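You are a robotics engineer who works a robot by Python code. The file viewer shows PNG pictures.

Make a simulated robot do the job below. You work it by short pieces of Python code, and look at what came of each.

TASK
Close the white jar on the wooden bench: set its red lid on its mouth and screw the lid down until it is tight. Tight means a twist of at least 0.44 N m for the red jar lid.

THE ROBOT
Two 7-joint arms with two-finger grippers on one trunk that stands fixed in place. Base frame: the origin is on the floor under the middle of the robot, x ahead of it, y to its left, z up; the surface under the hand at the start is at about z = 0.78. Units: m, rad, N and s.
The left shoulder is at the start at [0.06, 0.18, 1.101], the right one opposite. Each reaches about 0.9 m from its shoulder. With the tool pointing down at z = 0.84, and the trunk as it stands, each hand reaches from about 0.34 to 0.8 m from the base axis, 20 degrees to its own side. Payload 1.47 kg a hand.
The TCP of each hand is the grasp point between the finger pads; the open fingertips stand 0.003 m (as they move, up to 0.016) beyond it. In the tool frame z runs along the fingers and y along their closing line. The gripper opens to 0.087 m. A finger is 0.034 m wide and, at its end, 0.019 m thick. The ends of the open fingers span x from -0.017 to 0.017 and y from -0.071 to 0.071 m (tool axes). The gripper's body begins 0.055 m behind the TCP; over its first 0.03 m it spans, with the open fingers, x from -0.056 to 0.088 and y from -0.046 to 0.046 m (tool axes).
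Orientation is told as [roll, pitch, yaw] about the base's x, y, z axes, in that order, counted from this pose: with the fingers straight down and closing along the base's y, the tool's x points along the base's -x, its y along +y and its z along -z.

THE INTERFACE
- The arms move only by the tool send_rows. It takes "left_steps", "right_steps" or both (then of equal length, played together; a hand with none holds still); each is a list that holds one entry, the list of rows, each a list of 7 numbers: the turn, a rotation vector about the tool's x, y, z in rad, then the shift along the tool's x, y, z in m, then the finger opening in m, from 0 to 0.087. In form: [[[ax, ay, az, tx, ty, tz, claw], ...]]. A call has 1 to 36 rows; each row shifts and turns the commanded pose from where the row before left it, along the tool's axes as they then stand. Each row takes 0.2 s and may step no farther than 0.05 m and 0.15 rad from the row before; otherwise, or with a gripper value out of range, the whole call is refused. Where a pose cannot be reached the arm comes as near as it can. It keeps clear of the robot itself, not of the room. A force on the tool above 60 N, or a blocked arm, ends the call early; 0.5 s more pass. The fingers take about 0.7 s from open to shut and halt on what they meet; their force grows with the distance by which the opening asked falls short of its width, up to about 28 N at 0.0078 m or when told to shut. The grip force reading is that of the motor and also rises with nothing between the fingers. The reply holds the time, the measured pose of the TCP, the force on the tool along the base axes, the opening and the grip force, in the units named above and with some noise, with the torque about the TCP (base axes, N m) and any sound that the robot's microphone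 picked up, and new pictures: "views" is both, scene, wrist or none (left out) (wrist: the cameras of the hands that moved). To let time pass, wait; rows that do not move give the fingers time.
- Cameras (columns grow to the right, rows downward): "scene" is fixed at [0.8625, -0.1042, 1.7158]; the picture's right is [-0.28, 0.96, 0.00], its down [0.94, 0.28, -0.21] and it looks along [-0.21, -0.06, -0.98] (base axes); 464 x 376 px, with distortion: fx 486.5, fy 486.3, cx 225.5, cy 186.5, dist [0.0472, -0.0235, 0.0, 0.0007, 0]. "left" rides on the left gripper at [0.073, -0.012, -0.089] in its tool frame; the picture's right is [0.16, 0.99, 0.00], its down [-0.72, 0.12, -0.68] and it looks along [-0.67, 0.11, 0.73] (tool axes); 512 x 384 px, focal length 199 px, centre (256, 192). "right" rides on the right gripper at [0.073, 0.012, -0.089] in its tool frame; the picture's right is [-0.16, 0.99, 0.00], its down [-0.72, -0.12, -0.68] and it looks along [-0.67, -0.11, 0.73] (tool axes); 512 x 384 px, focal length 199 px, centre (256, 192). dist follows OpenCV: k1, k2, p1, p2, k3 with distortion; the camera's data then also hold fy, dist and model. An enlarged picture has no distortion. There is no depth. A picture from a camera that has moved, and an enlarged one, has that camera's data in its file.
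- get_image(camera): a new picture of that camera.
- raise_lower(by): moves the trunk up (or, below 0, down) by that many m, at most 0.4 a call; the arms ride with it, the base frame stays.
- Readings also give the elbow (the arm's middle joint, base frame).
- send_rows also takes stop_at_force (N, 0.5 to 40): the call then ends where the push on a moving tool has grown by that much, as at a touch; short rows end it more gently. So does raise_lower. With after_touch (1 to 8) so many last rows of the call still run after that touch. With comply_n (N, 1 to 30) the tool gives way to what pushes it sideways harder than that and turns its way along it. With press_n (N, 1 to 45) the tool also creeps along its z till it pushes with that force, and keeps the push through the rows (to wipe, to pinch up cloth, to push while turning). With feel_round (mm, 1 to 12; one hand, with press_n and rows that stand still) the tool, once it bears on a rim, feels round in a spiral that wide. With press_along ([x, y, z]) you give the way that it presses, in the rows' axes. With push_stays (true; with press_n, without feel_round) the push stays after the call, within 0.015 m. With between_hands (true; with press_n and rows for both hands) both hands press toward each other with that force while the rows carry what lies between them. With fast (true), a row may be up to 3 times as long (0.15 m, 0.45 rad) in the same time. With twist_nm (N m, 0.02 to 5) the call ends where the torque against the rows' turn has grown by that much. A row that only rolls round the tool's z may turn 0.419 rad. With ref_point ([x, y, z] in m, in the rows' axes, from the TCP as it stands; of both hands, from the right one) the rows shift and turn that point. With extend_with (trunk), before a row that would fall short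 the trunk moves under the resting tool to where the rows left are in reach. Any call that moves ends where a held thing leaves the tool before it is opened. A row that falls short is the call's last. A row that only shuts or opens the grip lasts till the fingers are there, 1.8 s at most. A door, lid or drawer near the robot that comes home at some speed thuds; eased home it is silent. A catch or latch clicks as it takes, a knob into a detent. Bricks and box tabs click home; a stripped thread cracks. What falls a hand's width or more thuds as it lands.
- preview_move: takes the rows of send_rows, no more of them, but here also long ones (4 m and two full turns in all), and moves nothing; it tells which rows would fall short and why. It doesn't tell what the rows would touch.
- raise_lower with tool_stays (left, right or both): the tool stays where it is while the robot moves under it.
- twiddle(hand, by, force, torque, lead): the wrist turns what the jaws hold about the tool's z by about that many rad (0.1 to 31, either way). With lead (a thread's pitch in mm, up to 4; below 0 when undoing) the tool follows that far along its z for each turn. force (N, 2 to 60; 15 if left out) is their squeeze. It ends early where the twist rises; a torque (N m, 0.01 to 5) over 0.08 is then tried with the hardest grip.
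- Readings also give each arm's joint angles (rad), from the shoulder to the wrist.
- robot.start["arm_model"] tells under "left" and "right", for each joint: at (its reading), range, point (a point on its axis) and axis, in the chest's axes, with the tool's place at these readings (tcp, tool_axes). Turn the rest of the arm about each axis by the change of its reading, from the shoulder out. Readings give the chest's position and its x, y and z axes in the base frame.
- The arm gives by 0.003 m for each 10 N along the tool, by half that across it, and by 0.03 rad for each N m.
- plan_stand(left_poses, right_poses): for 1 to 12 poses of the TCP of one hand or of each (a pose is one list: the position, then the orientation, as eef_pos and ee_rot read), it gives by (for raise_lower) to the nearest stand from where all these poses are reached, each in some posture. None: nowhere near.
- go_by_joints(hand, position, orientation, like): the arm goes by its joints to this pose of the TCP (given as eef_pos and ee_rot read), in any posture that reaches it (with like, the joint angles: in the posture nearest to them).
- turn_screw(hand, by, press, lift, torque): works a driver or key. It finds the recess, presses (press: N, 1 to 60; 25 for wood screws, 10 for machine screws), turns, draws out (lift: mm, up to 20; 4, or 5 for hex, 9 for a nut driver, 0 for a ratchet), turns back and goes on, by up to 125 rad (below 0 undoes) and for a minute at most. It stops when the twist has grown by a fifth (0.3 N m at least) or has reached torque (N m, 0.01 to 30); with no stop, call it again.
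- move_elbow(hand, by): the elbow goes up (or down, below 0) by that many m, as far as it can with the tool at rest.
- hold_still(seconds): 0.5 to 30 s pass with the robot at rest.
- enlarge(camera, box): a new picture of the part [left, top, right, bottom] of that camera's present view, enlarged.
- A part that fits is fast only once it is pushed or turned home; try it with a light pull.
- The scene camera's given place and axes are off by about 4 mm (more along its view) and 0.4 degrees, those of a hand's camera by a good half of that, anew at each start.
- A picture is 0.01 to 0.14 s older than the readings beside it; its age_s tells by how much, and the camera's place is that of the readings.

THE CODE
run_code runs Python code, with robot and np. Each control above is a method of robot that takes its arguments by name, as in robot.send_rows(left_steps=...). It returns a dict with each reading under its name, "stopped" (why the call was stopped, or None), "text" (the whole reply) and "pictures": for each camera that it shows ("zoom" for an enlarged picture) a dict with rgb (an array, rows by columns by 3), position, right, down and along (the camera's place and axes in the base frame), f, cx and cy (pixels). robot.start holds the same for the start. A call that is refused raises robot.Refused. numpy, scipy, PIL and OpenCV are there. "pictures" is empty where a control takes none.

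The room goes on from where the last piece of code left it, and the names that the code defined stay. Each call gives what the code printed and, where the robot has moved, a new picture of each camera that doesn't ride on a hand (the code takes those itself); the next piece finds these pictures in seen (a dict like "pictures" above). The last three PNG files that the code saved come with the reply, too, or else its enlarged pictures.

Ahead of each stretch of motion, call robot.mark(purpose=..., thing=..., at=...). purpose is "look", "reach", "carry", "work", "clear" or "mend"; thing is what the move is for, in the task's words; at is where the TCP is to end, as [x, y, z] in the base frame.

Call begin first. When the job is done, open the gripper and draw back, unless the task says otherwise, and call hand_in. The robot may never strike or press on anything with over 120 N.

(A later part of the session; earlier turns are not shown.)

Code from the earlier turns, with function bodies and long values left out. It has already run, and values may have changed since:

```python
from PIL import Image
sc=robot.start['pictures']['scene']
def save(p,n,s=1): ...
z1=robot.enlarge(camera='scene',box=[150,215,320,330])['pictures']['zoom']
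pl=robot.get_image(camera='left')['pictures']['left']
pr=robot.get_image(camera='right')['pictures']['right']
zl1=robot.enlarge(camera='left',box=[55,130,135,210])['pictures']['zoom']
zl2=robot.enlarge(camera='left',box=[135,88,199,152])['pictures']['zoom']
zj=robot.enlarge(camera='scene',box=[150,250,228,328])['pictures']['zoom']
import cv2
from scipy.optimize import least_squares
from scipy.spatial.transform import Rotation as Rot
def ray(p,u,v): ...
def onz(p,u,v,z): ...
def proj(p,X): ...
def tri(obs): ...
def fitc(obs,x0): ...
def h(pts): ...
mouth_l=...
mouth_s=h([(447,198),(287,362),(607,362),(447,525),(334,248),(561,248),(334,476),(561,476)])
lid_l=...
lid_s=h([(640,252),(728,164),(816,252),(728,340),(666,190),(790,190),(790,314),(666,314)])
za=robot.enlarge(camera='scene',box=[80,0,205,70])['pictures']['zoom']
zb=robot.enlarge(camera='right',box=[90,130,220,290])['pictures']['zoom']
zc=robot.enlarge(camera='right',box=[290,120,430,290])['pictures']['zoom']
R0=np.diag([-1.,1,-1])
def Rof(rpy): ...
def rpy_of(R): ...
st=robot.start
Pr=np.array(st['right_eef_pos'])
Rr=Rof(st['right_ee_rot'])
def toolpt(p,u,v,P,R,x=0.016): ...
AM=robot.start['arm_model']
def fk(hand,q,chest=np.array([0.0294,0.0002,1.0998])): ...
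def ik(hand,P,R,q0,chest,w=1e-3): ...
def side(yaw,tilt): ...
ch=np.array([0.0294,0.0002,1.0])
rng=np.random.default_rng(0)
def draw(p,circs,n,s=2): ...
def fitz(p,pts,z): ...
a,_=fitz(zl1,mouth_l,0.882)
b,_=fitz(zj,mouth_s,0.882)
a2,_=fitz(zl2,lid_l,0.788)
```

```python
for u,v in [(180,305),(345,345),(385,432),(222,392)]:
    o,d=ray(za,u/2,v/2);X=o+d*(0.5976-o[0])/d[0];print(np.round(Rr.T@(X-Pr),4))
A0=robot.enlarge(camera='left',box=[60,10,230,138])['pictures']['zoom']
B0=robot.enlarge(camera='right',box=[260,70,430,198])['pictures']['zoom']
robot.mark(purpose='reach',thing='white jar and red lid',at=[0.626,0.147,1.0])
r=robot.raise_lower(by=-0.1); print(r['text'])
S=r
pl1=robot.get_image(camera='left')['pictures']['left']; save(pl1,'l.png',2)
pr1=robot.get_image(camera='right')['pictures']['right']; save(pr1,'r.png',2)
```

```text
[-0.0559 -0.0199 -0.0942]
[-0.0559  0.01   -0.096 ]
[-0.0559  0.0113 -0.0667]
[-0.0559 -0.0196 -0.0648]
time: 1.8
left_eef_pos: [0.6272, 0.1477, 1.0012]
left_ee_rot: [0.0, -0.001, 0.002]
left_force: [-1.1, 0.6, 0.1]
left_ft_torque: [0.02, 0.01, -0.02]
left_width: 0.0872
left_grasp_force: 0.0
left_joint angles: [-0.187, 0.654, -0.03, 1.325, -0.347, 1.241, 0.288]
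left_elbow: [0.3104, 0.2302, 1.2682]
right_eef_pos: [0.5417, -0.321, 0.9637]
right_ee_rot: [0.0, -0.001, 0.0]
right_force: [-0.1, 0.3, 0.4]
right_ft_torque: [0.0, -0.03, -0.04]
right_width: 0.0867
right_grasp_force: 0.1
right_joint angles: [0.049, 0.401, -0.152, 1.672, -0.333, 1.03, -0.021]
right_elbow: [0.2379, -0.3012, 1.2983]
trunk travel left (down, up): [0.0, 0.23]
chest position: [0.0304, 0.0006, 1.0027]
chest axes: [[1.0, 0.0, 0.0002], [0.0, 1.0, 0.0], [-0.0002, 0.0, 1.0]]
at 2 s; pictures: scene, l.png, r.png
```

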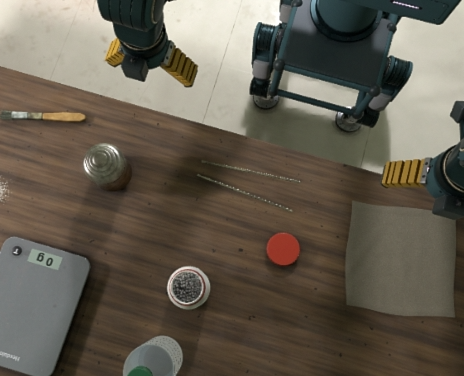

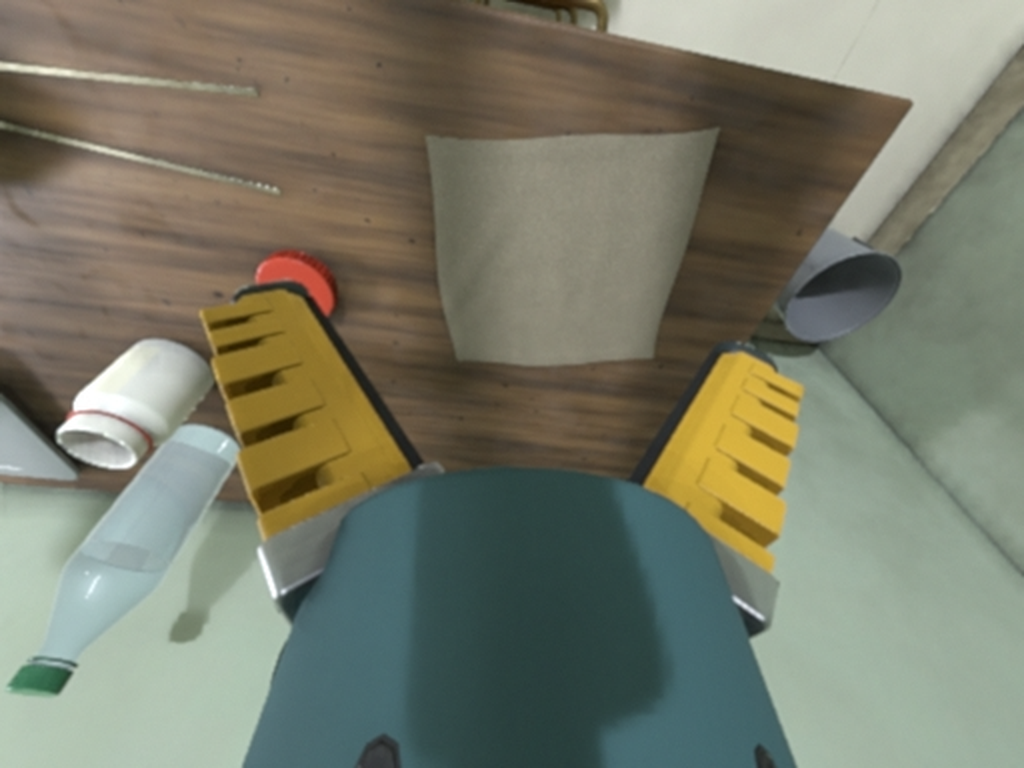

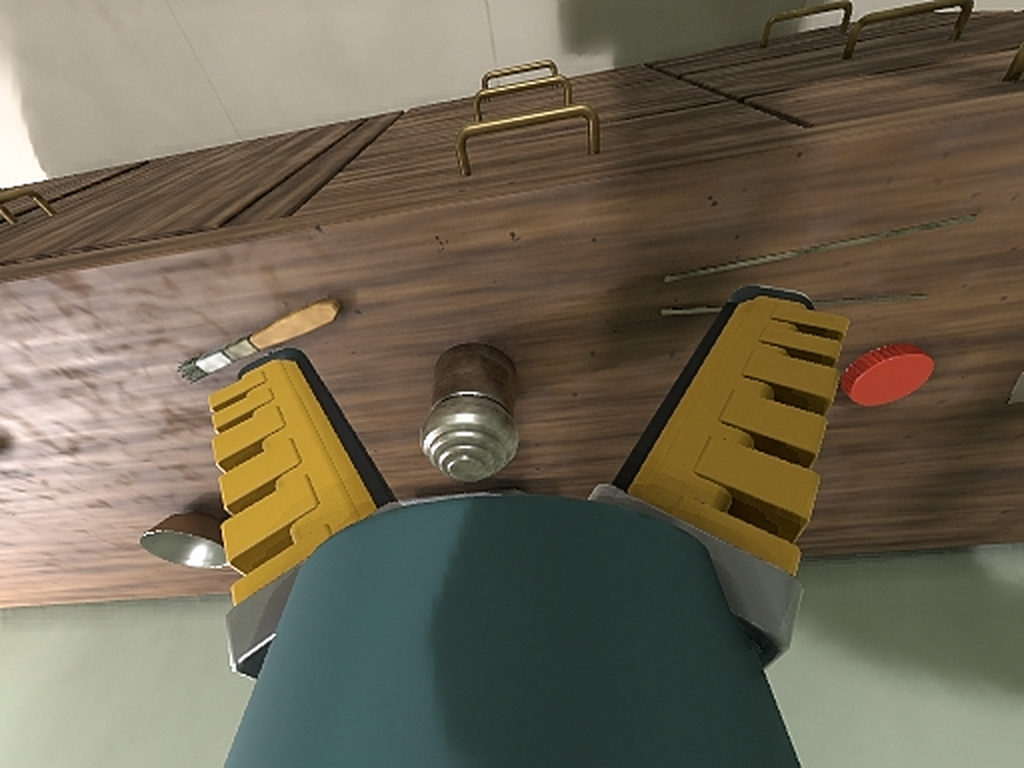

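```python
A1=robot.enlarge(camera='left',box=[30,20,230,170])['pictures']['zoom']
B1=robot.enlarge(camera='right',box=[300,60,500,210])['pictures']['zoom']
zj1=robot.enlarge(camera='left',box=[15,160,125,245])['pictures']['zoom']; save(zj1,'zj1.png',2)
zs=robot.enlarge(camera='scene',box=[170,120,350,290])['pictures']['zoom']
def ortho(p,z,xr,yr,res=0.0005):
    xs=np.arange(*xr,res);ys=np.arange(*yr,res)
    X,Y=np.meshgrid(xs,ys,indexing='ij')
    q=proj(p,np.c_[X.ravel(),Y.ravel(),np.full(X.size,z)]).astype(np.float32).reshape(*X.shape,2)
    return cv2.remap(np.asarray(p['rgb']).astype(np.uint8),q[...,0],q[...,1],cv2.INTER_CUBIC)
def hp(im):
    g=cv2.cvtColor(im,cv2.COLOR_RGB2GRAY).astype(np.float32);return cv2.GaussianBlur(g,(0,0),1.5)-cv2.GaussianBlur(g,(0,0),8)
def shift(p1,p2,z,xr,yr,m=20):
    a=hp(ortho(p1,z,xr,yr));b=hp(ortho(p2,z,xr,yr))
    c=cv2.matchTemplate(a,b[m:-m,m:-m],cv2.TM_CCOEFF_NORMED);i,j=np.unravel_index(c.argmax(),c.shape)
    return (i-m)*.5,(j-m)*.5,round(float(c.max()),2)
xr=(0.57,0.70);yr=(-0.10,0.04)
for z in (0.768,0.772,0.776,0.780,0.784):
    print(z,'L0L1',shift(A0,A1,z,xr,yr),'L1R1',shift(A1,B1,z,(0.57,0.65),yr),'L1S',shift(A1,zs,z,xr,yr),'R1S',shift(B1,zs,z,(0.57,0.65),yr))
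Image.fromarray(np.hstack([ortho(p,0.775,(0.55,0.80),(-0.12,0.08)) for p in (A1,B1,zs)])).save('o.png')
print('shaker top',tri([(pr1,462/2,467/2),(pr,477/2,375/2),(sc,103,161)]))
```

```text
0.768 L0L1 (np.float64(-9.0), np.float64(9.5), 0.62) L1R1 (np.float64(-10.0), np.float64(-10.0), 0.18) L1S (np.float64(5.0), np.float64(-2.5), 0.6) R1S (np.float64(9.0), np.float64(-10.0), 0.12)
0.772 L0L1 (np.float64(-9.0), np.float64(10.0), 0.61) L1R1 (np.float64(-9.0), np.float64(-10.0), 0.23) L1S (np.float64(3.0), np.float64(0.5), 0.61) R1S (np.float64(5.5), np.float64(-10.0), 0.1)
0.776 L0L1 (np.float64(-9.0), np.float64(10.0), 0.61) L1R1 (np.float64(-7.0), np.float64(-10.0), 0.24) L1S (np.float64(1.0), np.float64(3.5), 0.6) R1S (np.float64(8.5), np.float64(10.0), 0.31)
0.78 L0L1 (np.float64(-8.5), np.float64(8.0), 0.6) L1R1 (np.float64(-5.5), np.float64(-4.0), 0.23) L1S (np.float64(-1.0), np.float64(6.5), 0.57) R1S (np.float64(5.0), np.float64(10.0), 0.32)
0.784 L0L1 (np.float64(-8.5), np.float64(9.0), 0.59) L1R1 (np.float64(-4.0), np.float64(2.0), 0.22) L1S (np.float64(-3.0), np.float64(9.0), 0.52) R1S (np.float64(2.0), np.float64(5.5), 0.32)
shaker top (array([ 0.70360991, -0.38021448,  0.88128857]), [np.float64(0.0036688832370279185), np.float64(0.0017080696687371611), np.float64(0.0023473364755240774)])
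at 2 s; pictures: zj1.png, o.png
```

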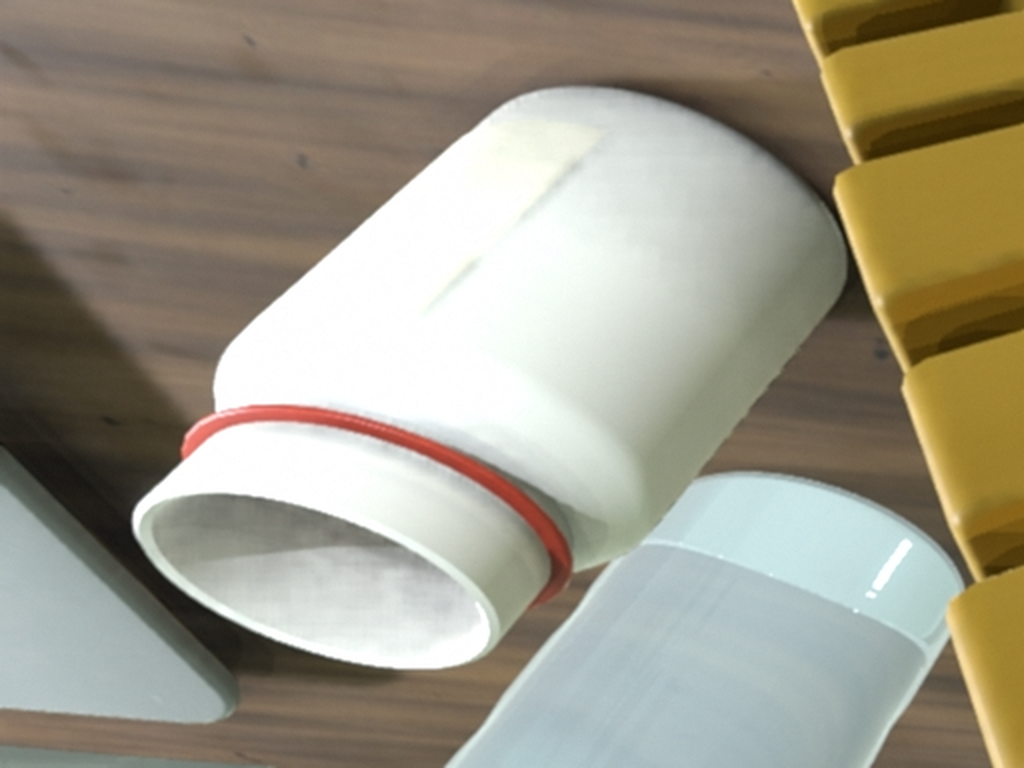

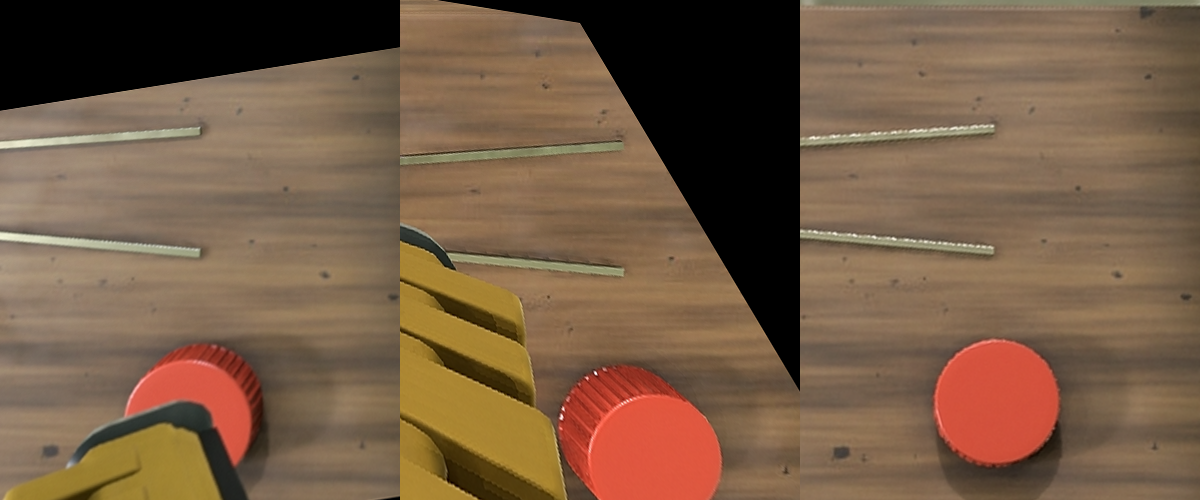

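```python
def tiles(cam,boxes): return [robot.enlarge(camera=cam,box=b)['pictures']['zoom'] for b in boxes]
ST=tiles('scene',[[x,y,x+170,y+138] for x in (0,147,294) for y in (70,155,238)])
L1T=tiles('left',[[x,y,x+170,y+128] for x in (0,114,228,341) for y in (0,110)])
R1T=tiles('right',[[x,y,x+170,y+128] for x in (0,114,228,341) for y in (50,150)])
# keypoints on the bench from scene tiles
def patch(p,c,z,hw,res=0.0005):
    n=int(hw/res);g=np.arange(-n,n+1)*res
    X,Y=np.meshgrid(c[0]+g,c[1]+g,indexing='ij')
    q=proj(p,np.c_[X.ravel(),Y.ravel(),np.full(X.size,z)]).astype(np.float32).reshape(*X.shape,2)
    H,W=p['rgb'].shape[:2]
    if q.min()<0 or q[...,0].max()>W-1 or q[...,1].max()>H-1: return None
    return cv2.remap(np.asarray(p['rgb']).astype(np.uint8),q[...,0],q[...,1],cv2.INTER_CUBIC)
def hp2(im):
    g=np.log(cv2.cvtColor(im,cv2.COLOR_RGB2GRAY).astype(np.float32)+10);return cv2.GaussianBlur(g,(0,0),1.3)-cv2.GaussianBlur(g,(0,0),5)
def match(pa,pb,c,z=0.777,hw=0.022,sr=0.014):
    a=patch(pa,c,z,hw);b=patch(pb,c,z,hw+sr)
    if a is None or b is None: return None
    cc=cv2.matchTemplate(hp2(b),hp2(a),cv2.TM_CCOEFF_NORMED);i,j=np.unravel_index(cc.argmax(),cc.shape)
    if not(0<i<cc.shape[0]-1 and 0<j<cc.shape[1]-1): return None
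    di=(cc[i-1,j]-cc[i+1,j])/(2*(cc[i-1,j]-2*cc[i,j]+cc[i+1,j]));dj=(cc[i,j-1]-cc[i,j+1])/(2*(cc[i,j-1]-2*cc[i,j]+cc[i,j+1]))
    m=(cc.shape[0]-1)/2
    c2=np.array([c[0]+(i+di-m)*.0005,c[1]+(j+dj-m)*.0005,z])
    return float(cc.max()),proj(pa,[c[0],c[1],z])[0],proj(pb,c2)[0]
def free(x,y):
    if x<0.58 or x>1.05: return False
    if 0.585<x<0.705 and -0.26<y<0.01: return False
    if np.hypot(x-0.755,y+0.02)<0.07 or np.hypot(x-0.87,y+0.167)<0.075 or np.hypot(x-0.70,y+0.39)<0.08 or np.hypot(x-1.01,y+.2)<0.09: return False
    if 0.57<x<0.85 and 0.05<y<0.36: return False
    if x>0.83 and y<-0.33: return False
    if x<0.69 and y<-0.45: return False
    return True
views={'L0':('left',[A0,zl2,zl1,pl]),'L1':('left',L1T),'R0':('right',[B0,zc,zb,pr]),'R1':('right',R1T)}
M=[]
for x in np.arange(0.582,1.05,0.025):
  for y in np.arange(-0.62,0.4,0.025):
    if not free(x,y): continue
    pa=next((t for t in ST if patch(t,(x,y),0.777,0.022) is not None),None)
    if pa is None: continue
    for vn,(cam,ps) in views.items():
        for pb in ps:
            m=match(pa,pb,(x,y))
            if m is not None:
                if m[0]>0.6: M.append((vn,cam,pa,m[1],pb,m[2],m[0],(x,y)))
                break
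from collections import Counter
print(Counter(m[0] for m in M))
def corr(p,e,u,v):
    Rc=np.c_[p['right'],p['down'],p['along']]
    d=Rc@Rot.from_rotvec(e[3:]).apply([(u-p['cx'])/p['f'],(v-p['cy'])/p['f'],1])
    return np.array(p['position'])+Rc@e[:3],d/np.linalg.norm(d)
def hit(p,e,uv,z):
    o,d=corr(p,e,*uv);return (o+d*(z-o[2])/d[2])[:2]
def resid(x):
    E={'scene':x[1:7],'left':x[7:13],'right':x[13:19]}
    r=[(hit(m[2],E['scene'],m[3],x[0])-hit(m[4],E[m[1]],m[5],x[0]))/0.0008 for m in M]
    return np.r_[np.concatenate(r),x[1:4]/[.003,.003,.006],x[4:7]/0.005,x[7:10]/.002,x[10:13]/.003,x[13:16]/.002,x[16:19]/.003]
x0=np.zeros(19);x0[0]=0.777
s=least_squares(resid,x0,loss='soft_l1',x_scale=0.002)
print(s.x.round(4)); rr=s.fun[:-18].reshape(-1,2)*.8
for vn in views:
    k=[i for i,m in enumerate(M) if m[0]==vn]
    if k: print(vn,np.median(np.abs(rr[k]),0).round(2),np.median(rr[k],0).round(2))
print('sd',np.sqrt(np.diag(np.linalg.inv(s.jac.T@s.jac))).round(4))
```

```text
Counter({'R0': 128, 'R1': 70, 'L0': 55, 'L1': 32})
[ 7.873e-01 -1.000e-04 -2.600e-03  1.140e-02 -2.000e-04  8.300e-03
 -5.000e-04 -4.100e-03  4.400e-03 -6.600e-03 -9.000e-04  4.800e-03
  3.000e-03  6.500e-03 -1.500e-03  2.800e-03  9.000e-04  6.000e-04
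  3.000e-04]
L0 [0.3  0.46] [-0.21  0.31]
L1 [0.4  0.51] [ 0.34 -0.49]
R0 [0.18 0.27] [ 0.11 -0.03]
R1 [0.4  0.37] [-0.39 -0.12]
sd [0.0033 0.0027 0.0033 0.0034 0.0019 0.002  0.0023 0.0032 0.0028 0.0036
 0.0017 0.0021 0.0018 0.0032 0.0025 0.0035 0.0007 0.0017 0.0017]
at 2 s; pictures: 078_zoom.png, 079_zoom.png, 080_zoom.png
```

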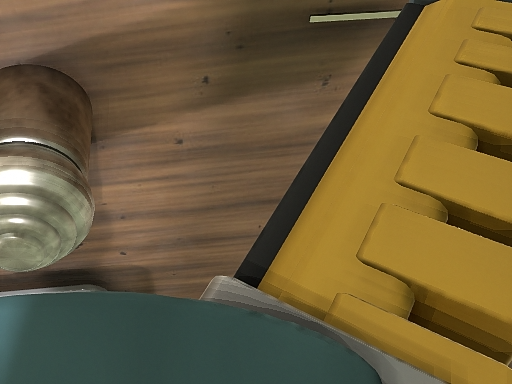

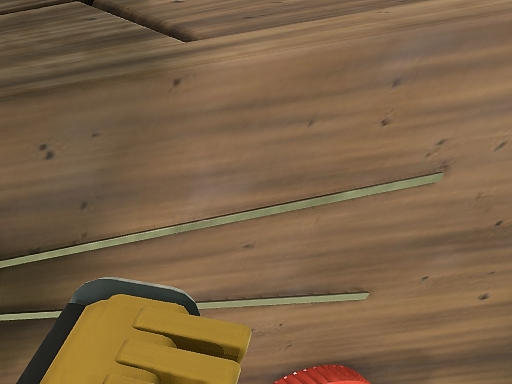

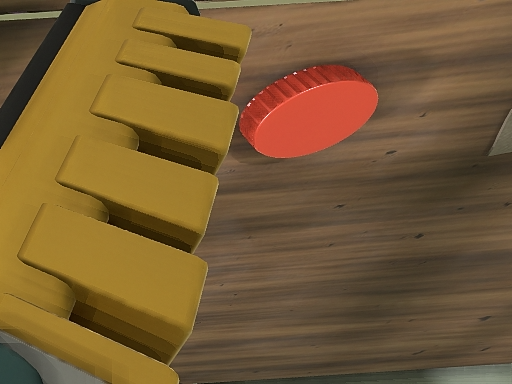

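```python
keep=[i for i in range(len(M)) if np.abs(rr[i]).max()<1.8]
M2=[M[i] for i in keep]
VN=list(views)
def cam_of(p,e,dv=np.zeros(6)):
    Rc=np.c_[p['right'],p['down'],p['along']]
    U,_,Vt=np.linalg.svd(Rc);Rc=U@Vt
    return np.array(p['position'])+Rc@(e[:3]+dv[:3]),Rc@Rot.from_rotvec(e[3:]+dv[3:]).as_matrix()
def nd(p,uv): 
    d=np.array([(uv[0]-p['cx'])/p['f'],(uv[1]-p['cy'])/p['f'],1]);return d/np.linalg.norm(d)
G={vn:([m for m in M2 if m[0]==vn]) for vn in VN}
GD={vn:(np.array([nd(m[2],m[3]) for m in g]),np.array([nd(m[4],m[5]) for m in g])) for vn,g in G.items()}
def resid(x):
    E={'scene':x[1:7],'left':x[7:13],'right':x[13:19]};out=[]
    os_,Rs=cam_of(ST[0],E['scene'])
    for k,vn in enumerate(VN):
        g=G[vn];a,b=GD[vn];d=a@Rs.T;X=os_+d*((x[0]-os_[2])/d[:,2:3])
        o,Rc=cam_of(g[0][4],E[g[0][1]],x[19+6*k:25+6*k]);Y=(X-o)@Rc;Y/=np.linalg.norm(Y,axis=1)[:,None]
        out.append(((Y-b)/0.0008).ravel())
    return np.r_[np.concatenate(out),x[1:4]/[.003,.003,.006],x[4:7]/0.005,x[7:10]/.002,x[10:13]/.003,x[13:16]/.002,x[16:19]/.003,x[19:]/np.tile([.0004]*3+[.001]*3,4)]
x0=np.zeros(43);x0[0]=0.777
s=least_squares(resid,x0,x_scale=0.001)
print(s.x[0],s.x[1:7].round(4),s.x[7:13].round(4),s.x[13:19].round(4),np.std(s.fun))
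print('sd',np.sqrt(np.diag(np.linalg.inv(s.jac.T@s.jac)))[:19].round(4))
EC={'scene':s.x[1:7].copy(),'left':s.x[7:13].copy(),'right':s.x[13:19].copy()}
def fix(p,cam):
    o,Rc=cam_of(p,EC[cam]);q=dict(p);q.update(position=o,right=Rc[:,0],down=Rc[:,1],along=Rc[:,2]);return q
print('mouth',fitc([(fix(zl1,'left'),mouth_l),(fix(zj,'scene'),mouth_s)],[0.8,-0.1,0.87,0.03]))
print('lid',fitc([(fix(zl2,'left'),lid_l),(fix(z1,'scene'),lid_s)],[0.8,0,0.8,0.03]))
```

```text
0.7817552920244177 [0.0011 0.0023 0.0054 0.0031 0.0036 0.0009] [-0.0023  0.0012 -0.0042 -0.0054  0.0005  0.0007] [ 0.002  -0.0017  0.0027  0.0035 -0.0009  0.    ] 0.5832413008209082
sd [0.0019 0.0016 0.0016 0.0025 0.0009 0.0009 0.0018 0.0015 0.0014 0.0014
 0.0014 0.0015 0.0015 0.0015 0.0014 0.0014 0.0008 0.0014 0.0015]
mouth (array([ 0.86799571, -0.1641417 ,  0.89082468,  0.0270191 ]), np.float64(0.00028112194255664353))
lid (array([ 0.75156207, -0.01965868,  0.79677879,  0.03013591]), np.float64(0.0003598989875262818))
at 2 s; pictures: none, as the robot has not moved
```

```python
ZB=0.782
JAR0=np.array([0.868,-0.1641]);LID0=np.array([0.7516,-0.0197,0.7968])
def pose(hand,r=None):
    r=r or S
    return np.array(r[hand+'_eef_pos']),Rof(r[hand+'_ee_rot'])
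CMD={h_:pose(h_) for h_ in ('left','right')}
def mkrows(P,R,poses,claws):
    rows=[]
    if np.isscalar(claws): claws=[claws]*len(poses)
    for (P2,R2),c in zip(poses,claws):
        rows.append([*map(float,Rot.from_matrix(R.T@R2).as_rotvec()),*map(float,R.T@(P2-P)),float(c)]);P,R=P2,R2
    return rows
def ease(n):
    t=np.arange(1,n+1)/n; return 0.5*t+0.5*(3*t*t-2*t**3)
def slerp(R1,R2,t): return R1@Rot.from_rotvec(t*Rot.from_matrix(R1.T@R2).as_rotvec()).as_matrix()
def bez(pts,t):
    pts=[np.array(p,float) for p in pts]
    while len(pts)>1: pts=[a+(b-a)*t for a,b in zip(pts,pts[1:])]
    return pts[0]
HULL=np.array([[x,y,z] for x in(-.017,.017) for y,z in((-.071,-.02),(.071,-.02),(-.06,.005),(.06,.005))]+[[-.056,y,z] for y in(-.02,.02) for z in(-.06,-.1)]+[[.1,y,z] for y in(-.01,.035) for z in(-.075,-.11)]+[[.05*np.cos(a),.05*np.sin(a),z] for a in np.arange(0,6.2,.785) for z in(-.06,-.13,-.2)])
YJ=0.3;TJ=0.1
RJ=side(YJ,TJ)
PJ=np.r_[JAR0,0.843]-0.004*np.array([np.cos(YJ),np.sin(YJ),0])
PRE=PJ-0.085*RJ[:,2]+[0,0,0.012]
ch=np.array(S['chest position']);q0=np.array(S['right_joint angles'])
q1,e=ik('right',PRE,RJ,np.array([0.1,1.1,-0.05,1.4,2.3,0.8,0.2]),ch);print(q1.round(2),e,PRE)
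P0,R0r=CMD['right']
n=28;path=[]
for t in ease(n):
    p,Rq,pts=fk('right',q0+(q1-q0)*t,ch)
    Rq=Rot.from_matrix(Rq).as_matrix()
    pp=bez([P0,[0.58,-0.25,1.0],[0.68,-0.20,0.94],PRE],t)
    path.append((pp,Rq))
    H=pp+HULL@Rq.T
    print(p.round(3),pp.round(3),Rq[:,2].round(2),'minz',H[:,2].min().round(3),'shaker',np.min(np.linalg.norm(H-[0.70,-0.38,0.87],axis=1)).round(3))
path[-1]=(PRE,RJ)
rows=mkrows(P0,R0r,path,0.087);a=np.array(rows);print(np.linalg.norm(a[:,:3],axis=1).max(),np.linalg.norm(a[:,3:6],axis=1).max())
ext=mkrows(PRE,RJ,[(PRE+(PJ-PRE)*t,RJ) for t in (0.33,0.66,1)],0.087)
print(robot.preview_move(right_steps=[rows+ext]))
```

```text
[ 0.13  1.   -0.1   1.53  2.56  0.87  0.06] 7.309967545069785e-07 [ 0.78338073 -0.19027581  0.86348584]
[ 0.544 -0.31   0.96 ] [ 0.544 -0.317  0.966] [-0.    0.05 -1.  ] minz 0.958 shaker 0.166
[ 0.547 -0.298  0.955] [ 0.547 -0.312  0.968] [-0.01  0.11 -0.99] minz 0.956 shaker 0.165
[ 0.55  -0.284  0.95 ] [ 0.551 -0.306  0.97 ] [-0.01  0.17 -0.99] minz 0.954 shaker 0.163
[ 0.553 -0.268  0.946] [ 0.555 -0.301  0.972] [-0.01  0.24 -0.97] minz 0.952 shaker 0.161
[ 0.558 -0.251  0.942] [ 0.56  -0.294  0.973] [-0.    0.32 -0.95] minz 0.949 shaker 0.159
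[ 0.564 -0.234  0.938] [ 0.566 -0.287  0.974] [ 0.01  0.39 -0.92] minz 0.945 shaker 0.157
[ 0.571 -0.217  0.936] [ 0.572 -0.28   0.975] [ 0.02  0.47 -0.88] minz 0.941 shaker 0.156
[ 0.579 -0.2    0.935] [ 0.58  -0.273  0.974] [ 0.04  0.55 -0.84] minz 0.936 shaker 0.154
[ 0.588 -0.184  0.934] [ 0.588 -0.266  0.973] [ 0.07  0.62 -0.78] minz 0.931 shaker 0.153
[ 0.599 -0.168  0.934] [ 0.596 -0.259  0.971] [ 0.11  0.68 -0.72] minz 0.925 shaker 0.144
[ 0.61  -0.155  0.935] [ 0.606 -0.252  0.969] [ 0.15  0.74 -0.66] minz 0.919 shaker 0.135
[ 0.623 -0.143  0.936] [ 0.616 -0.245  0.965] [ 0.2   0.78 -0.59] minz 0.913 shaker 0.126
[ 0.637 -0.133  0.938] [ 0.627 -0.239  0.961] [ 0.25  0.81 -0.52] minz 0.908 shaker 0.118
[ 0.651 -0.126  0.939] [ 0.638 -0.233  0.956] [ 0.31  0.83 -0.45] minz 0.902 shaker 0.111
[ 0.666 -0.121  0.939] [ 0.65  -0.227  0.95 ] [ 0.38  0.84 -0.39] minz 0.896 shaker 0.106
[ 0.681 -0.119  0.939] [ 0.662 -0.221  0.944] [ 0.44  0.84 -0.32] minz 0.891 shaker 0.1
[ 0.695 -0.119  0.937] [ 0.674 -0.216  0.937] [ 0.51  0.82 -0.27] minz 0.885 shaker 0.089
[ 0.709 -0.121  0.935] [ 0.686 -0.212  0.93 ] [ 0.57  0.79 -0.22] minz 0.88 shaker 0.082
[ 0.723 -0.126  0.931] [ 0.698 -0.208  0.923] [ 0.64  0.75 -0.17] minz 0.875 shaker 0.079
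[ 0.735 -0.131  0.926] [ 0.71  -0.204  0.915] [ 0.69  0.71 -0.14] minz 0.865 shaker 0.08
[ 0.746 -0.138  0.919] [ 0.721 -0.201  0.907] [ 0.75  0.65 -0.11] minz 0.855 shaker 0.082
[ 0.755 -0.146  0.912] [ 0.732 -0.198  0.9  ] [ 0.8  0.6 -0.1] minz 0.847 shaker 0.084
[ 0.763 -0.154  0.904] [ 0.743 -0.196  0.893] [ 0.84  0.54 -0.09] minz 0.839 shaker 0.088
[ 0.769 -0.162  0.896] [ 0.753 -0.194  0.886] [ 0.87  0.48 -0.08] minz 0.832 shaker 0.095
[ 0.775 -0.17   0.887] [ 0.762 -0.193  0.879] [ 0.9   0.43 -0.08] minz 0.826 shaker 0.097
[ 0.779 -0.178  0.879] [ 0.77  -0.192  0.873] [ 0.92  0.38 -0.09] minz 0.821 shaker 0.1
[ 0.781 -0.184  0.871] [ 0.777 -0.191  0.868] [ 0.94  0.33 -0.09] minz 0.817 shaker 0.103
[ 0.783 -0.19   0.863] [ 0.783 -0.19   0.863] [ 0.95  0.29 -0.1 ] minz 0.814 shaker 0.107
0.13188242227354247 0.014792645512590403
{'stopped': None, 'text': 'every row is in reach', 'every row is in reach': '', 'pictures': {}}
at 2 s; pictures: scene
```

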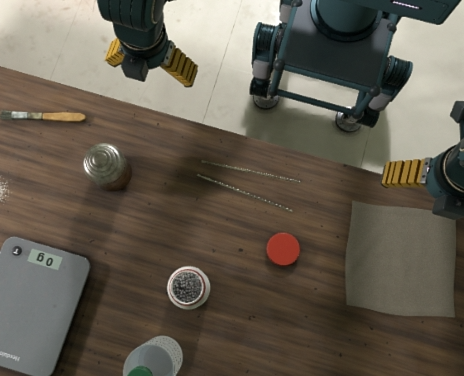

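```python
n=27;path=[];mind=9
for t in ease(n):
    p,Rq,pts=fk('right',q0+(q1-q0)*t,ch)
    Rq=Rot.from_matrix(Rq).as_matrix()
    pp=bez([P0,[0.57,-0.18,0.96],[0.70,-0.14,0.95],PRE],t)
    path.append((pp,Rq));H=pp+HULL@Rq.T
    mind=min(mind,np.min(np.linalg.norm(H-[0.70,-0.38,0.87],axis=1)))
path[-1]=(PRE,RJ);print(mind)
def show(r,hands=('left','right')):
    for h_ in hands:
        print(h_,{k[len(h_)+1:]:v for k,v in r.items() if k.startswith(h_)})
    print('stopped',r['stopped'],'t',r['time'],{k:v for k,v in r.items() if not k.startswith(('left','right')) and k not in('text','pictures','stopped','time','chest axes')})
def go(hand,path,claws,preview=True,**kw):
    global S
    rows=mkrows(*CMD[hand],path,claws)
    if preview:
        pv=robot.preview_move(**{hand+'_steps':[rows]})
        if 'every row is in reach' not in pv['text']: print(pv['text']);raise SystemExit
    S=robot.send_rows(**{hand+'_steps':[rows]},**kw)
    CMD[hand]=path[-1] if not S['stopped'] else pose(hand)
    show(S,(hand,));return S
robot.mark(purpose='reach',thing='white jar',at=PJ.tolist())
go('right',path,0.087,views='wrist')
pr2=S['pictures']['right'];save(pr2,'r.png',2)
pl2=robot.get_image(camera='left')['pictures']['left']; save(pl2,'l.png',2)
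```

```text
0.10243680318620703
right {'eef_pos': [0.7829, -0.1911, 0.8612], 'ee_rot': [-0.021, 1.47, -2.863], 'force': [0.6, 0.4, 0.6], 'ft_torque': [0.01, 0.02, -0.02], 'width': 0.0867, 'grasp_force': 0.0, 'joint angles': [0.494, 1.066, 0.454, 1.527, 2.508, 0.674, -0.34], 'elbow': [0.3639, -0.3677, 1.0921], "joints allow a turn about the tool's z of": [4.363, -3.84]}
stopped None t 7.7 {'trunk travel left (down, up)': [0.0, 0.23], 'chest position': [0.0306, 0.0007, 1.0025]}
at 8 s; pictures: scene, r.png, l.png
```

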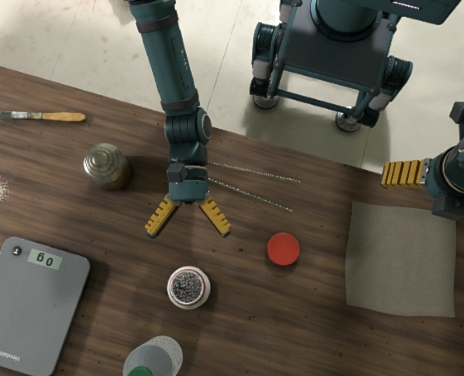

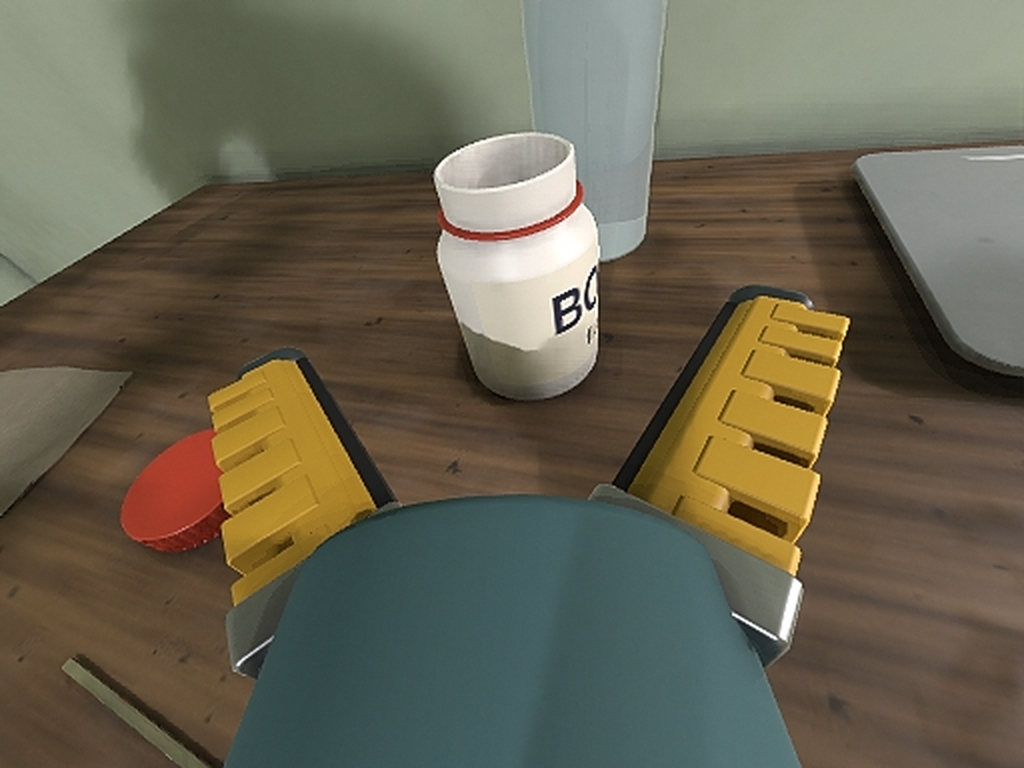

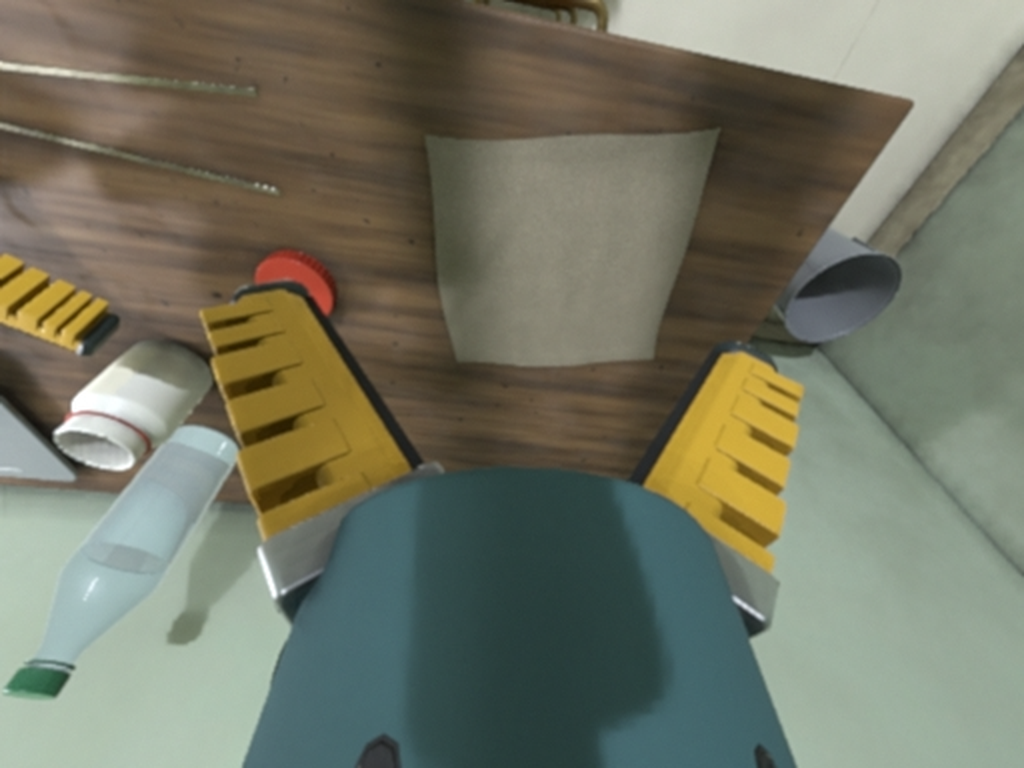

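```python
zr2=robot.enlarge(camera='right',box=[170,55,370,205])['pictures']['zoom']
zs2=robot.enlarge(camera='scene',box=[115,150,275,320])['pictures']['zoom']
draw(fix(zr2,'right'),[(*JAR0,0.891,0.027),(*JAR0,0.876,0.030),(*JAR0,0.859,0.036),(*JAR0,0.784,0.035)],'d1.png')
P,R=pose('right');f=fix(zs2,'scene')
im=cv2.resize(np.asarray(zs2['rgb']).astype(np.uint8),None,fx=2,fy=2,interpolation=cv2.INTER_CUBIC)
for q in ([0,0,0],[.017,.0435,0],[.017,-.0435,0],[.017,.052,-.011],[.017,-.052,-.011],[.073,.012,-.089]):
    u,v=(proj(f,P+R@np.array(q))[0]+.25)*2;cv2.circle(im,(int(u),int(v)),3,(255,0,0),-1)
Image.fromarray(im).save('d2.png')
```

```text
at 8 s; pictures: d1.png, d2.png
```

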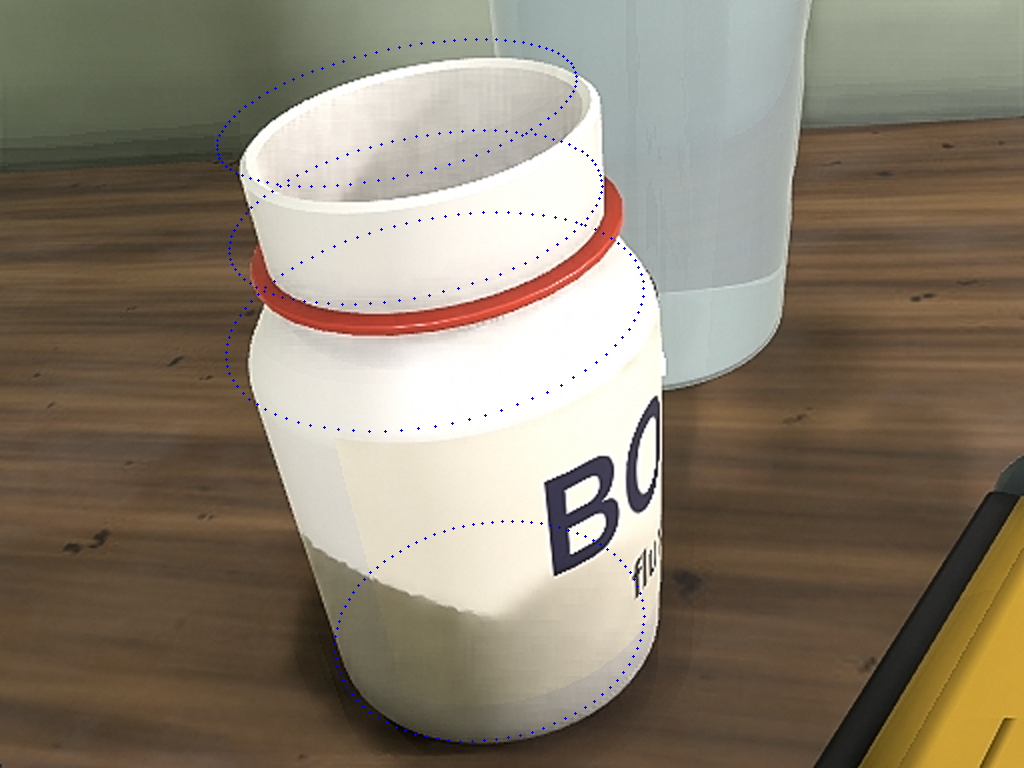

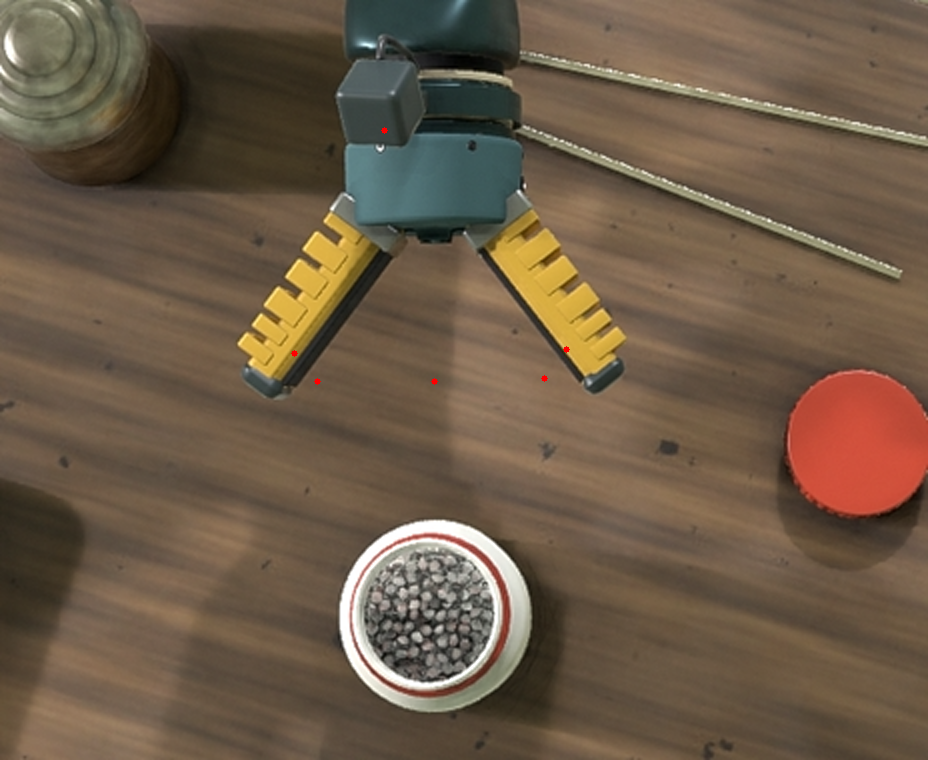

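```python
R2T=tiles('right',[[x,y,x+170,y+128] for x in (0,114,228,341) for y in (70,160,256)])
ZS=ZB
def addview(vn,cam,ps,xr,yr,extra=lambda x,y:True):
    out=[]
    for x in np.arange(*xr,0.02):
      for y in np.arange(*yr,0.02):
        if not free(x,y) or not extra(x,y): continue
        pa=next((t for t in ST if patch(t,(x,y),0.78,0.018) is not None),None)
        if pa is None: continue
        for pb in ps:
            if (np.array([x,y,0.78])-pb['position'])@pb['along']<0.05: continue
            m=match(pa,pb,(x,y),z=0.78,hw=0.018,sr=0.012)
            if m is not None:
                if m[0]>0.65: out.append((vn,cam,pa,m[1],pb,m[2],m[0],(x,y)))
                break
    return out
N=addview('R2','right',R2T,(0.70,1.0),(-0.35,0.15));print(len(N))
def setview(vn,g):
    if vn not in VN: VN.append(vn)
    G[vn]=g;GD[vn]=(np.array([nd(m[2],m[3]) for m in g]),np.array([nd(m[4],m[5]) for m in g]))
setview('R2',N)
mouth_r2=h([(238,176),(252,141),(300,107),(380,73),(470,58),(550,64),(594,88),(262,201),(330,213),(420,203),(500,180),(570,145)])
mouth_l1=h([(132,520),(160,497),(230,492),(320,509),(410,547),(475,592),(499,635),(470,662),(410,669),(320,653),(230,620),(160,570)])
CIRC=[('L0',zl1,mouth_l,0),('S',zj,mouth_s,0),('R2',zr2,mouth_r2,0),('L1',zj1,mouth_l1,0),('L0',zl2,lid_l,1),('S',z1,lid_s,1)]
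def resid(x,full=False):
    E={'scene':x[1:7],'left':x[7:13],'right':x[13:19]};out=[];nv=len(VN)
    os_,Rs=cam_of(ST[0],E['scene']);C={'S':(os_,Rs)}
    for k,vn in enumerate(VN):
        g=G[vn];a,b=GD[vn];d=a@Rs.T;X=os_+d*((x[0]-os_[2])/d[:,2:3])
        o,Rc=C[vn]=cam_of(g[0][4],E[g[0][1]],x[27+6*k:33+6*k]);Y=(X-o)@Rc;Y/=np.linalg.norm(Y,axis=1)[:,None]
        out.append(((Y-b)/0.001))
    if full: return out
    out=[np.sign(o)*np.sqrt(2*(np.sqrt(1+o*o/4)-1))*2 for o in out]
    out=[o.ravel() for o in out]
    for vn,p,pts,ci in CIRC:
        o,Rc=C[vn];c=x[19+4*ci:23+4*ci]
        ang=np.linspace(0,2*np.pi,721);Y=(np.c_[c[0]+c[3]*np.cos(ang),c[1]+c[3]*np.sin(ang),c[2]+0*ang]-o)@Rc;Y=Y[:,:2]/Y[:,2:]
        for uv in pts:
            b=nd(p,uv);b=b[:2]/b[2];i=np.argmin(((Y[:-1]-b)**2).sum(1));t=Y[i+1]-Y[i];t/=np.linalg.norm(t);dd=b-Y[i]
            out.append([(t[0]*dd[1]-t[1]*dd[0])/(0.0006 if vn=='S' else 0.002)])
    return np.r_[np.concatenate(out),x[1:4]/[.003,.003,.006],x[4:7]/0.005,x[7:10]/.002,x[10:13]/.003,x[13:16]/.002,x[16:19]/.003,x[27:]/np.tile([.0004]*3+[.001]*3,nv)]
def solve(x0):
    s=least_squares(resid,x0,x_scale=0.001)
    print('zb',s.x[0].round(4),'S',s.x[1:7].round(4),'L',s.x[7:13].round(4),'R',s.x[13:19].round(4),'mouth',s.x[19:23].round(4),'lid',s.x[23:27].round(4),np.std(s.fun).round(2))
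    print('views',s.x[27:].reshape(-1,6).round(4))
    print('sd',np.sqrt(np.diag(np.linalg.inv(s.jac.T@s.jac)))[:27].round(4));return s
x0=np.r_[s.x[:19],0.868,-0.164,0.89,0.027,0.7516,-0.0197,0.797,0.03,np.zeros(6*len(VN))]
s2=solve(x0)
print([ (vn,np.median(np.abs(o)).round(2)) for vn,o in zip(VN,resid(s2.x,True))])
```

```text
62
zb 0.7792 S [ 0.0007  0.0031  0.0029  0.0033  0.0036 -0.002 ] L [-0.0017  0.0001 -0.0045 -0.0051  0.0032 -0.0006] R [ 0.0002 -0.0027  0.0032  0.0019  0.0015 -0.002 ] mouth [ 0.8693 -0.1646  0.8875  0.0273] lid [ 0.7516 -0.0191  0.7938  0.0303] 0.77
views [[ 0.0003  0.0001 -0.0008 -0.0003  0.0006 -0.    ]
 [-0.0003 -0.0001  0.0006 -0.0002 -0.0002 -0.    ]
 [ 0.0005  0.0006  0.0004  0.0006 -0.0007  0.0007]
 [-0.0004 -0.0006 -0.0002  0.0016 -0.0001 -0.0008]
 [-0.0001 -0.     -0.0002 -0.002   0.001  -0.0001]]
sd [0.0011 0.001  0.0014 0.0014 0.001  0.001  0.0009 0.0008 0.0008 0.0013
 0.0015 0.0012 0.0011 0.0004 0.0003 0.0013 0.0007 0.0007 0.0009 0.0011
 0.0004 0.001  0.0001 0.001  0.0006 0.0012 0.0002]
[('L0', np.float64(0.38)), ('L1', np.float64(0.1)), ('R0', np.float64(0.23)), ('R1', np.float64(0.17)), ('R2', np.float64(0.12))]
at 8 s; pictures: 098_zoom.png, 099_zoom.png, 100_zoom.png
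```

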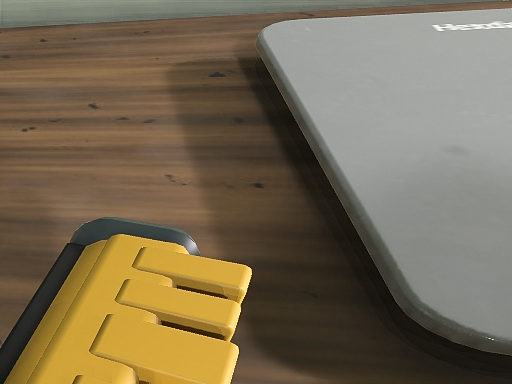

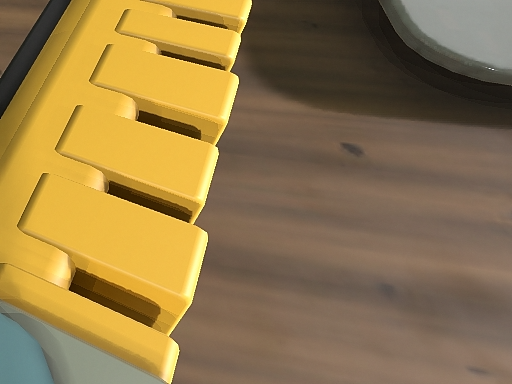

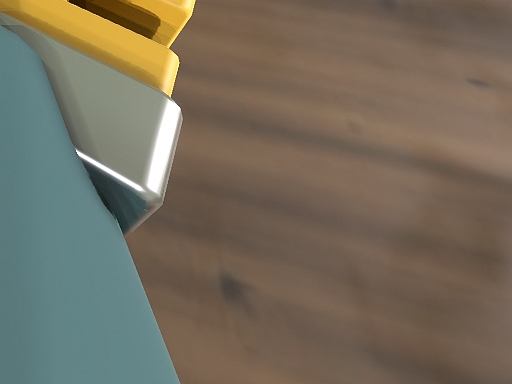

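```python
EC={'scene':s2.x[1:7].copy(),'left':s2.x[7:13].copy(),'right':s2.x[13:19].copy()}
ZB=0.779;JAR0=s2.x[19:21].copy();ZM=0.8875;LID0=s2.x[23:26].copy()
zf=robot.enlarge(camera='scene',box=[140,172,236,250])['pictures']['zoom']
f=fix(zf,'scene');P,R=pose('right')
g=np.arange(-0.08,0.08,0.0002);gz=np.arange(0.03,-0.10,-0.0002)
Y,Z=np.meshgrid(g,gz)
X=P+np.c_[np.full(Y.size,0.015),Y.ravel(),Z.ravel()]@R.T
q=proj(f,X).astype(np.float32).reshape(*Y.shape,2)
im=cv2.remap(np.asarray(zf['rgb']).astype(np.uint8),q[...,0],q[...,1],cv2.INTER_CUBIC)
for k in range(0,800,50): cv2.line(im,(k,0),(k,650),(0,0,255) if k==400 else (120,120,255),1)
for k in range(0,650,50): cv2.line(im,(0,k),(800,k),(0,0,255) if k==150 else (120,120,255),1)
Image.fromarray(im).save('o.png')
draw(fix(zr2,'right'),[(*JAR0,ZM,0.0273),(*JAR0,ZM-0.016,0.030),(*JAR0,0.855,0.036),(*JAR0,0.783,0.036)],'d1.png')
```

```text
at 8 s; pictures: o.png, d1.png
```

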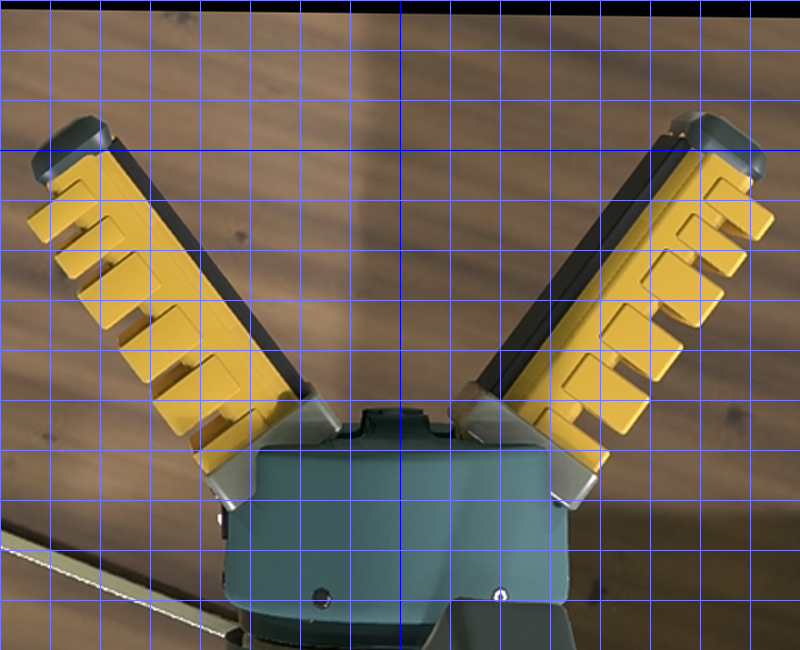

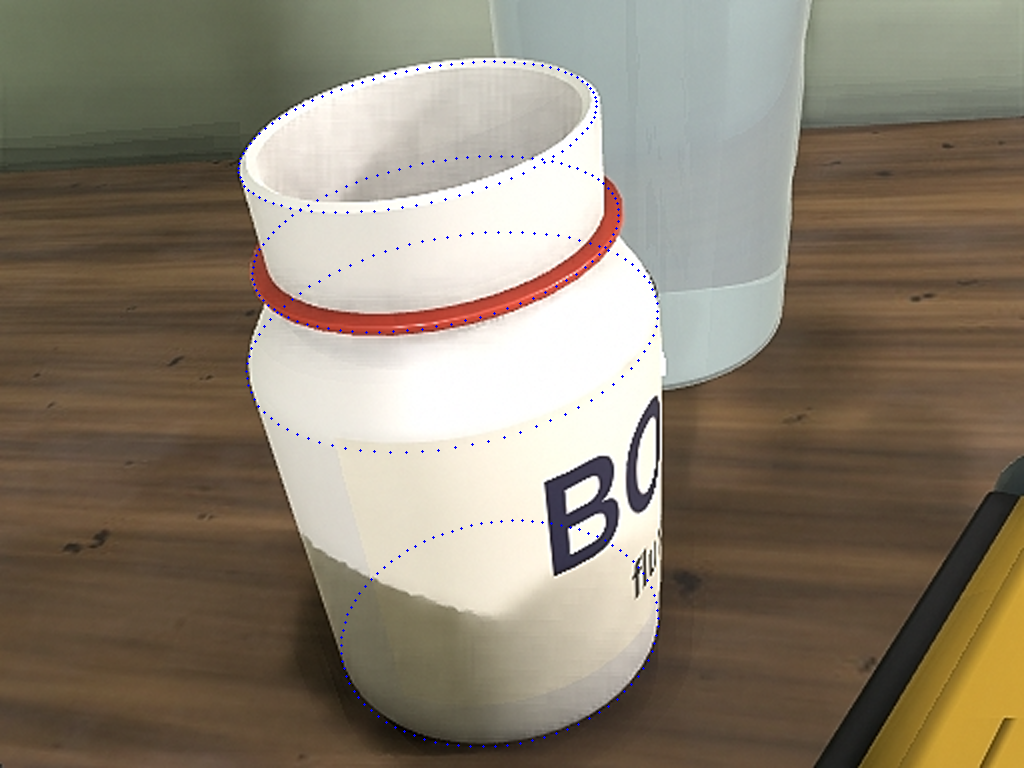

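```python
TJ=0.08;RJ=side(YJ,TJ)
PJ=np.r_[JAR0,0.841]-0.005*np.array([np.cos(YJ),np.sin(YJ),0])
CMD['right']=pose('right');P,R=CMD['right']
path=[(bez([P,P+(PJ-P)*[.45,.45,.8],PJ],t),slerp(R,RJ,t)) for t in ease(7)]
cl=[0.087]*4+[0.083,0.078,0.073]
path+= [(PJ,RJ)]*6; cl+=[0.068,0.064,0.060,0.056,0.056,0.056]
robot.mark(purpose='reach',thing='white jar',at=PJ.tolist())
go('right',path,cl,views='wrist')
pr3=S['pictures']['right'];save(pr3,'r.png',2)
zf=robot.enlarge(camera='scene',box=[135,215,245,325])['pictures']['zoom'];save(zf,'z1.png',2)
```

```text
right {'eef_pos': [0.8648, -0.1662, 0.8403], 'ee_rot': [-0.023, 1.492, -2.863], 'force': [-0.5, -0.5, 0.2], 'mean force': [0.04, -0.14, 0.25], 'ft_torque': [-0.02, 0.0, 0.02], 'width': 0.0663, 'grasp_force': 27.4, 'joint angles': [0.377, 1.307, 0.482, 1.066, 2.347, 0.504, -0.19], 'elbow': [0.4023, -0.3123, 1.0243], "joints allow a turn about the tool's z of": [4.538, -3.665]}
stopped None t 11.6 {'trunk travel left (down, up)': [0.0, 0.23], 'chest position': [0.0306, 0.0006, 1.0025]}
at 12 s; pictures: scene, r.png, z1.png
```

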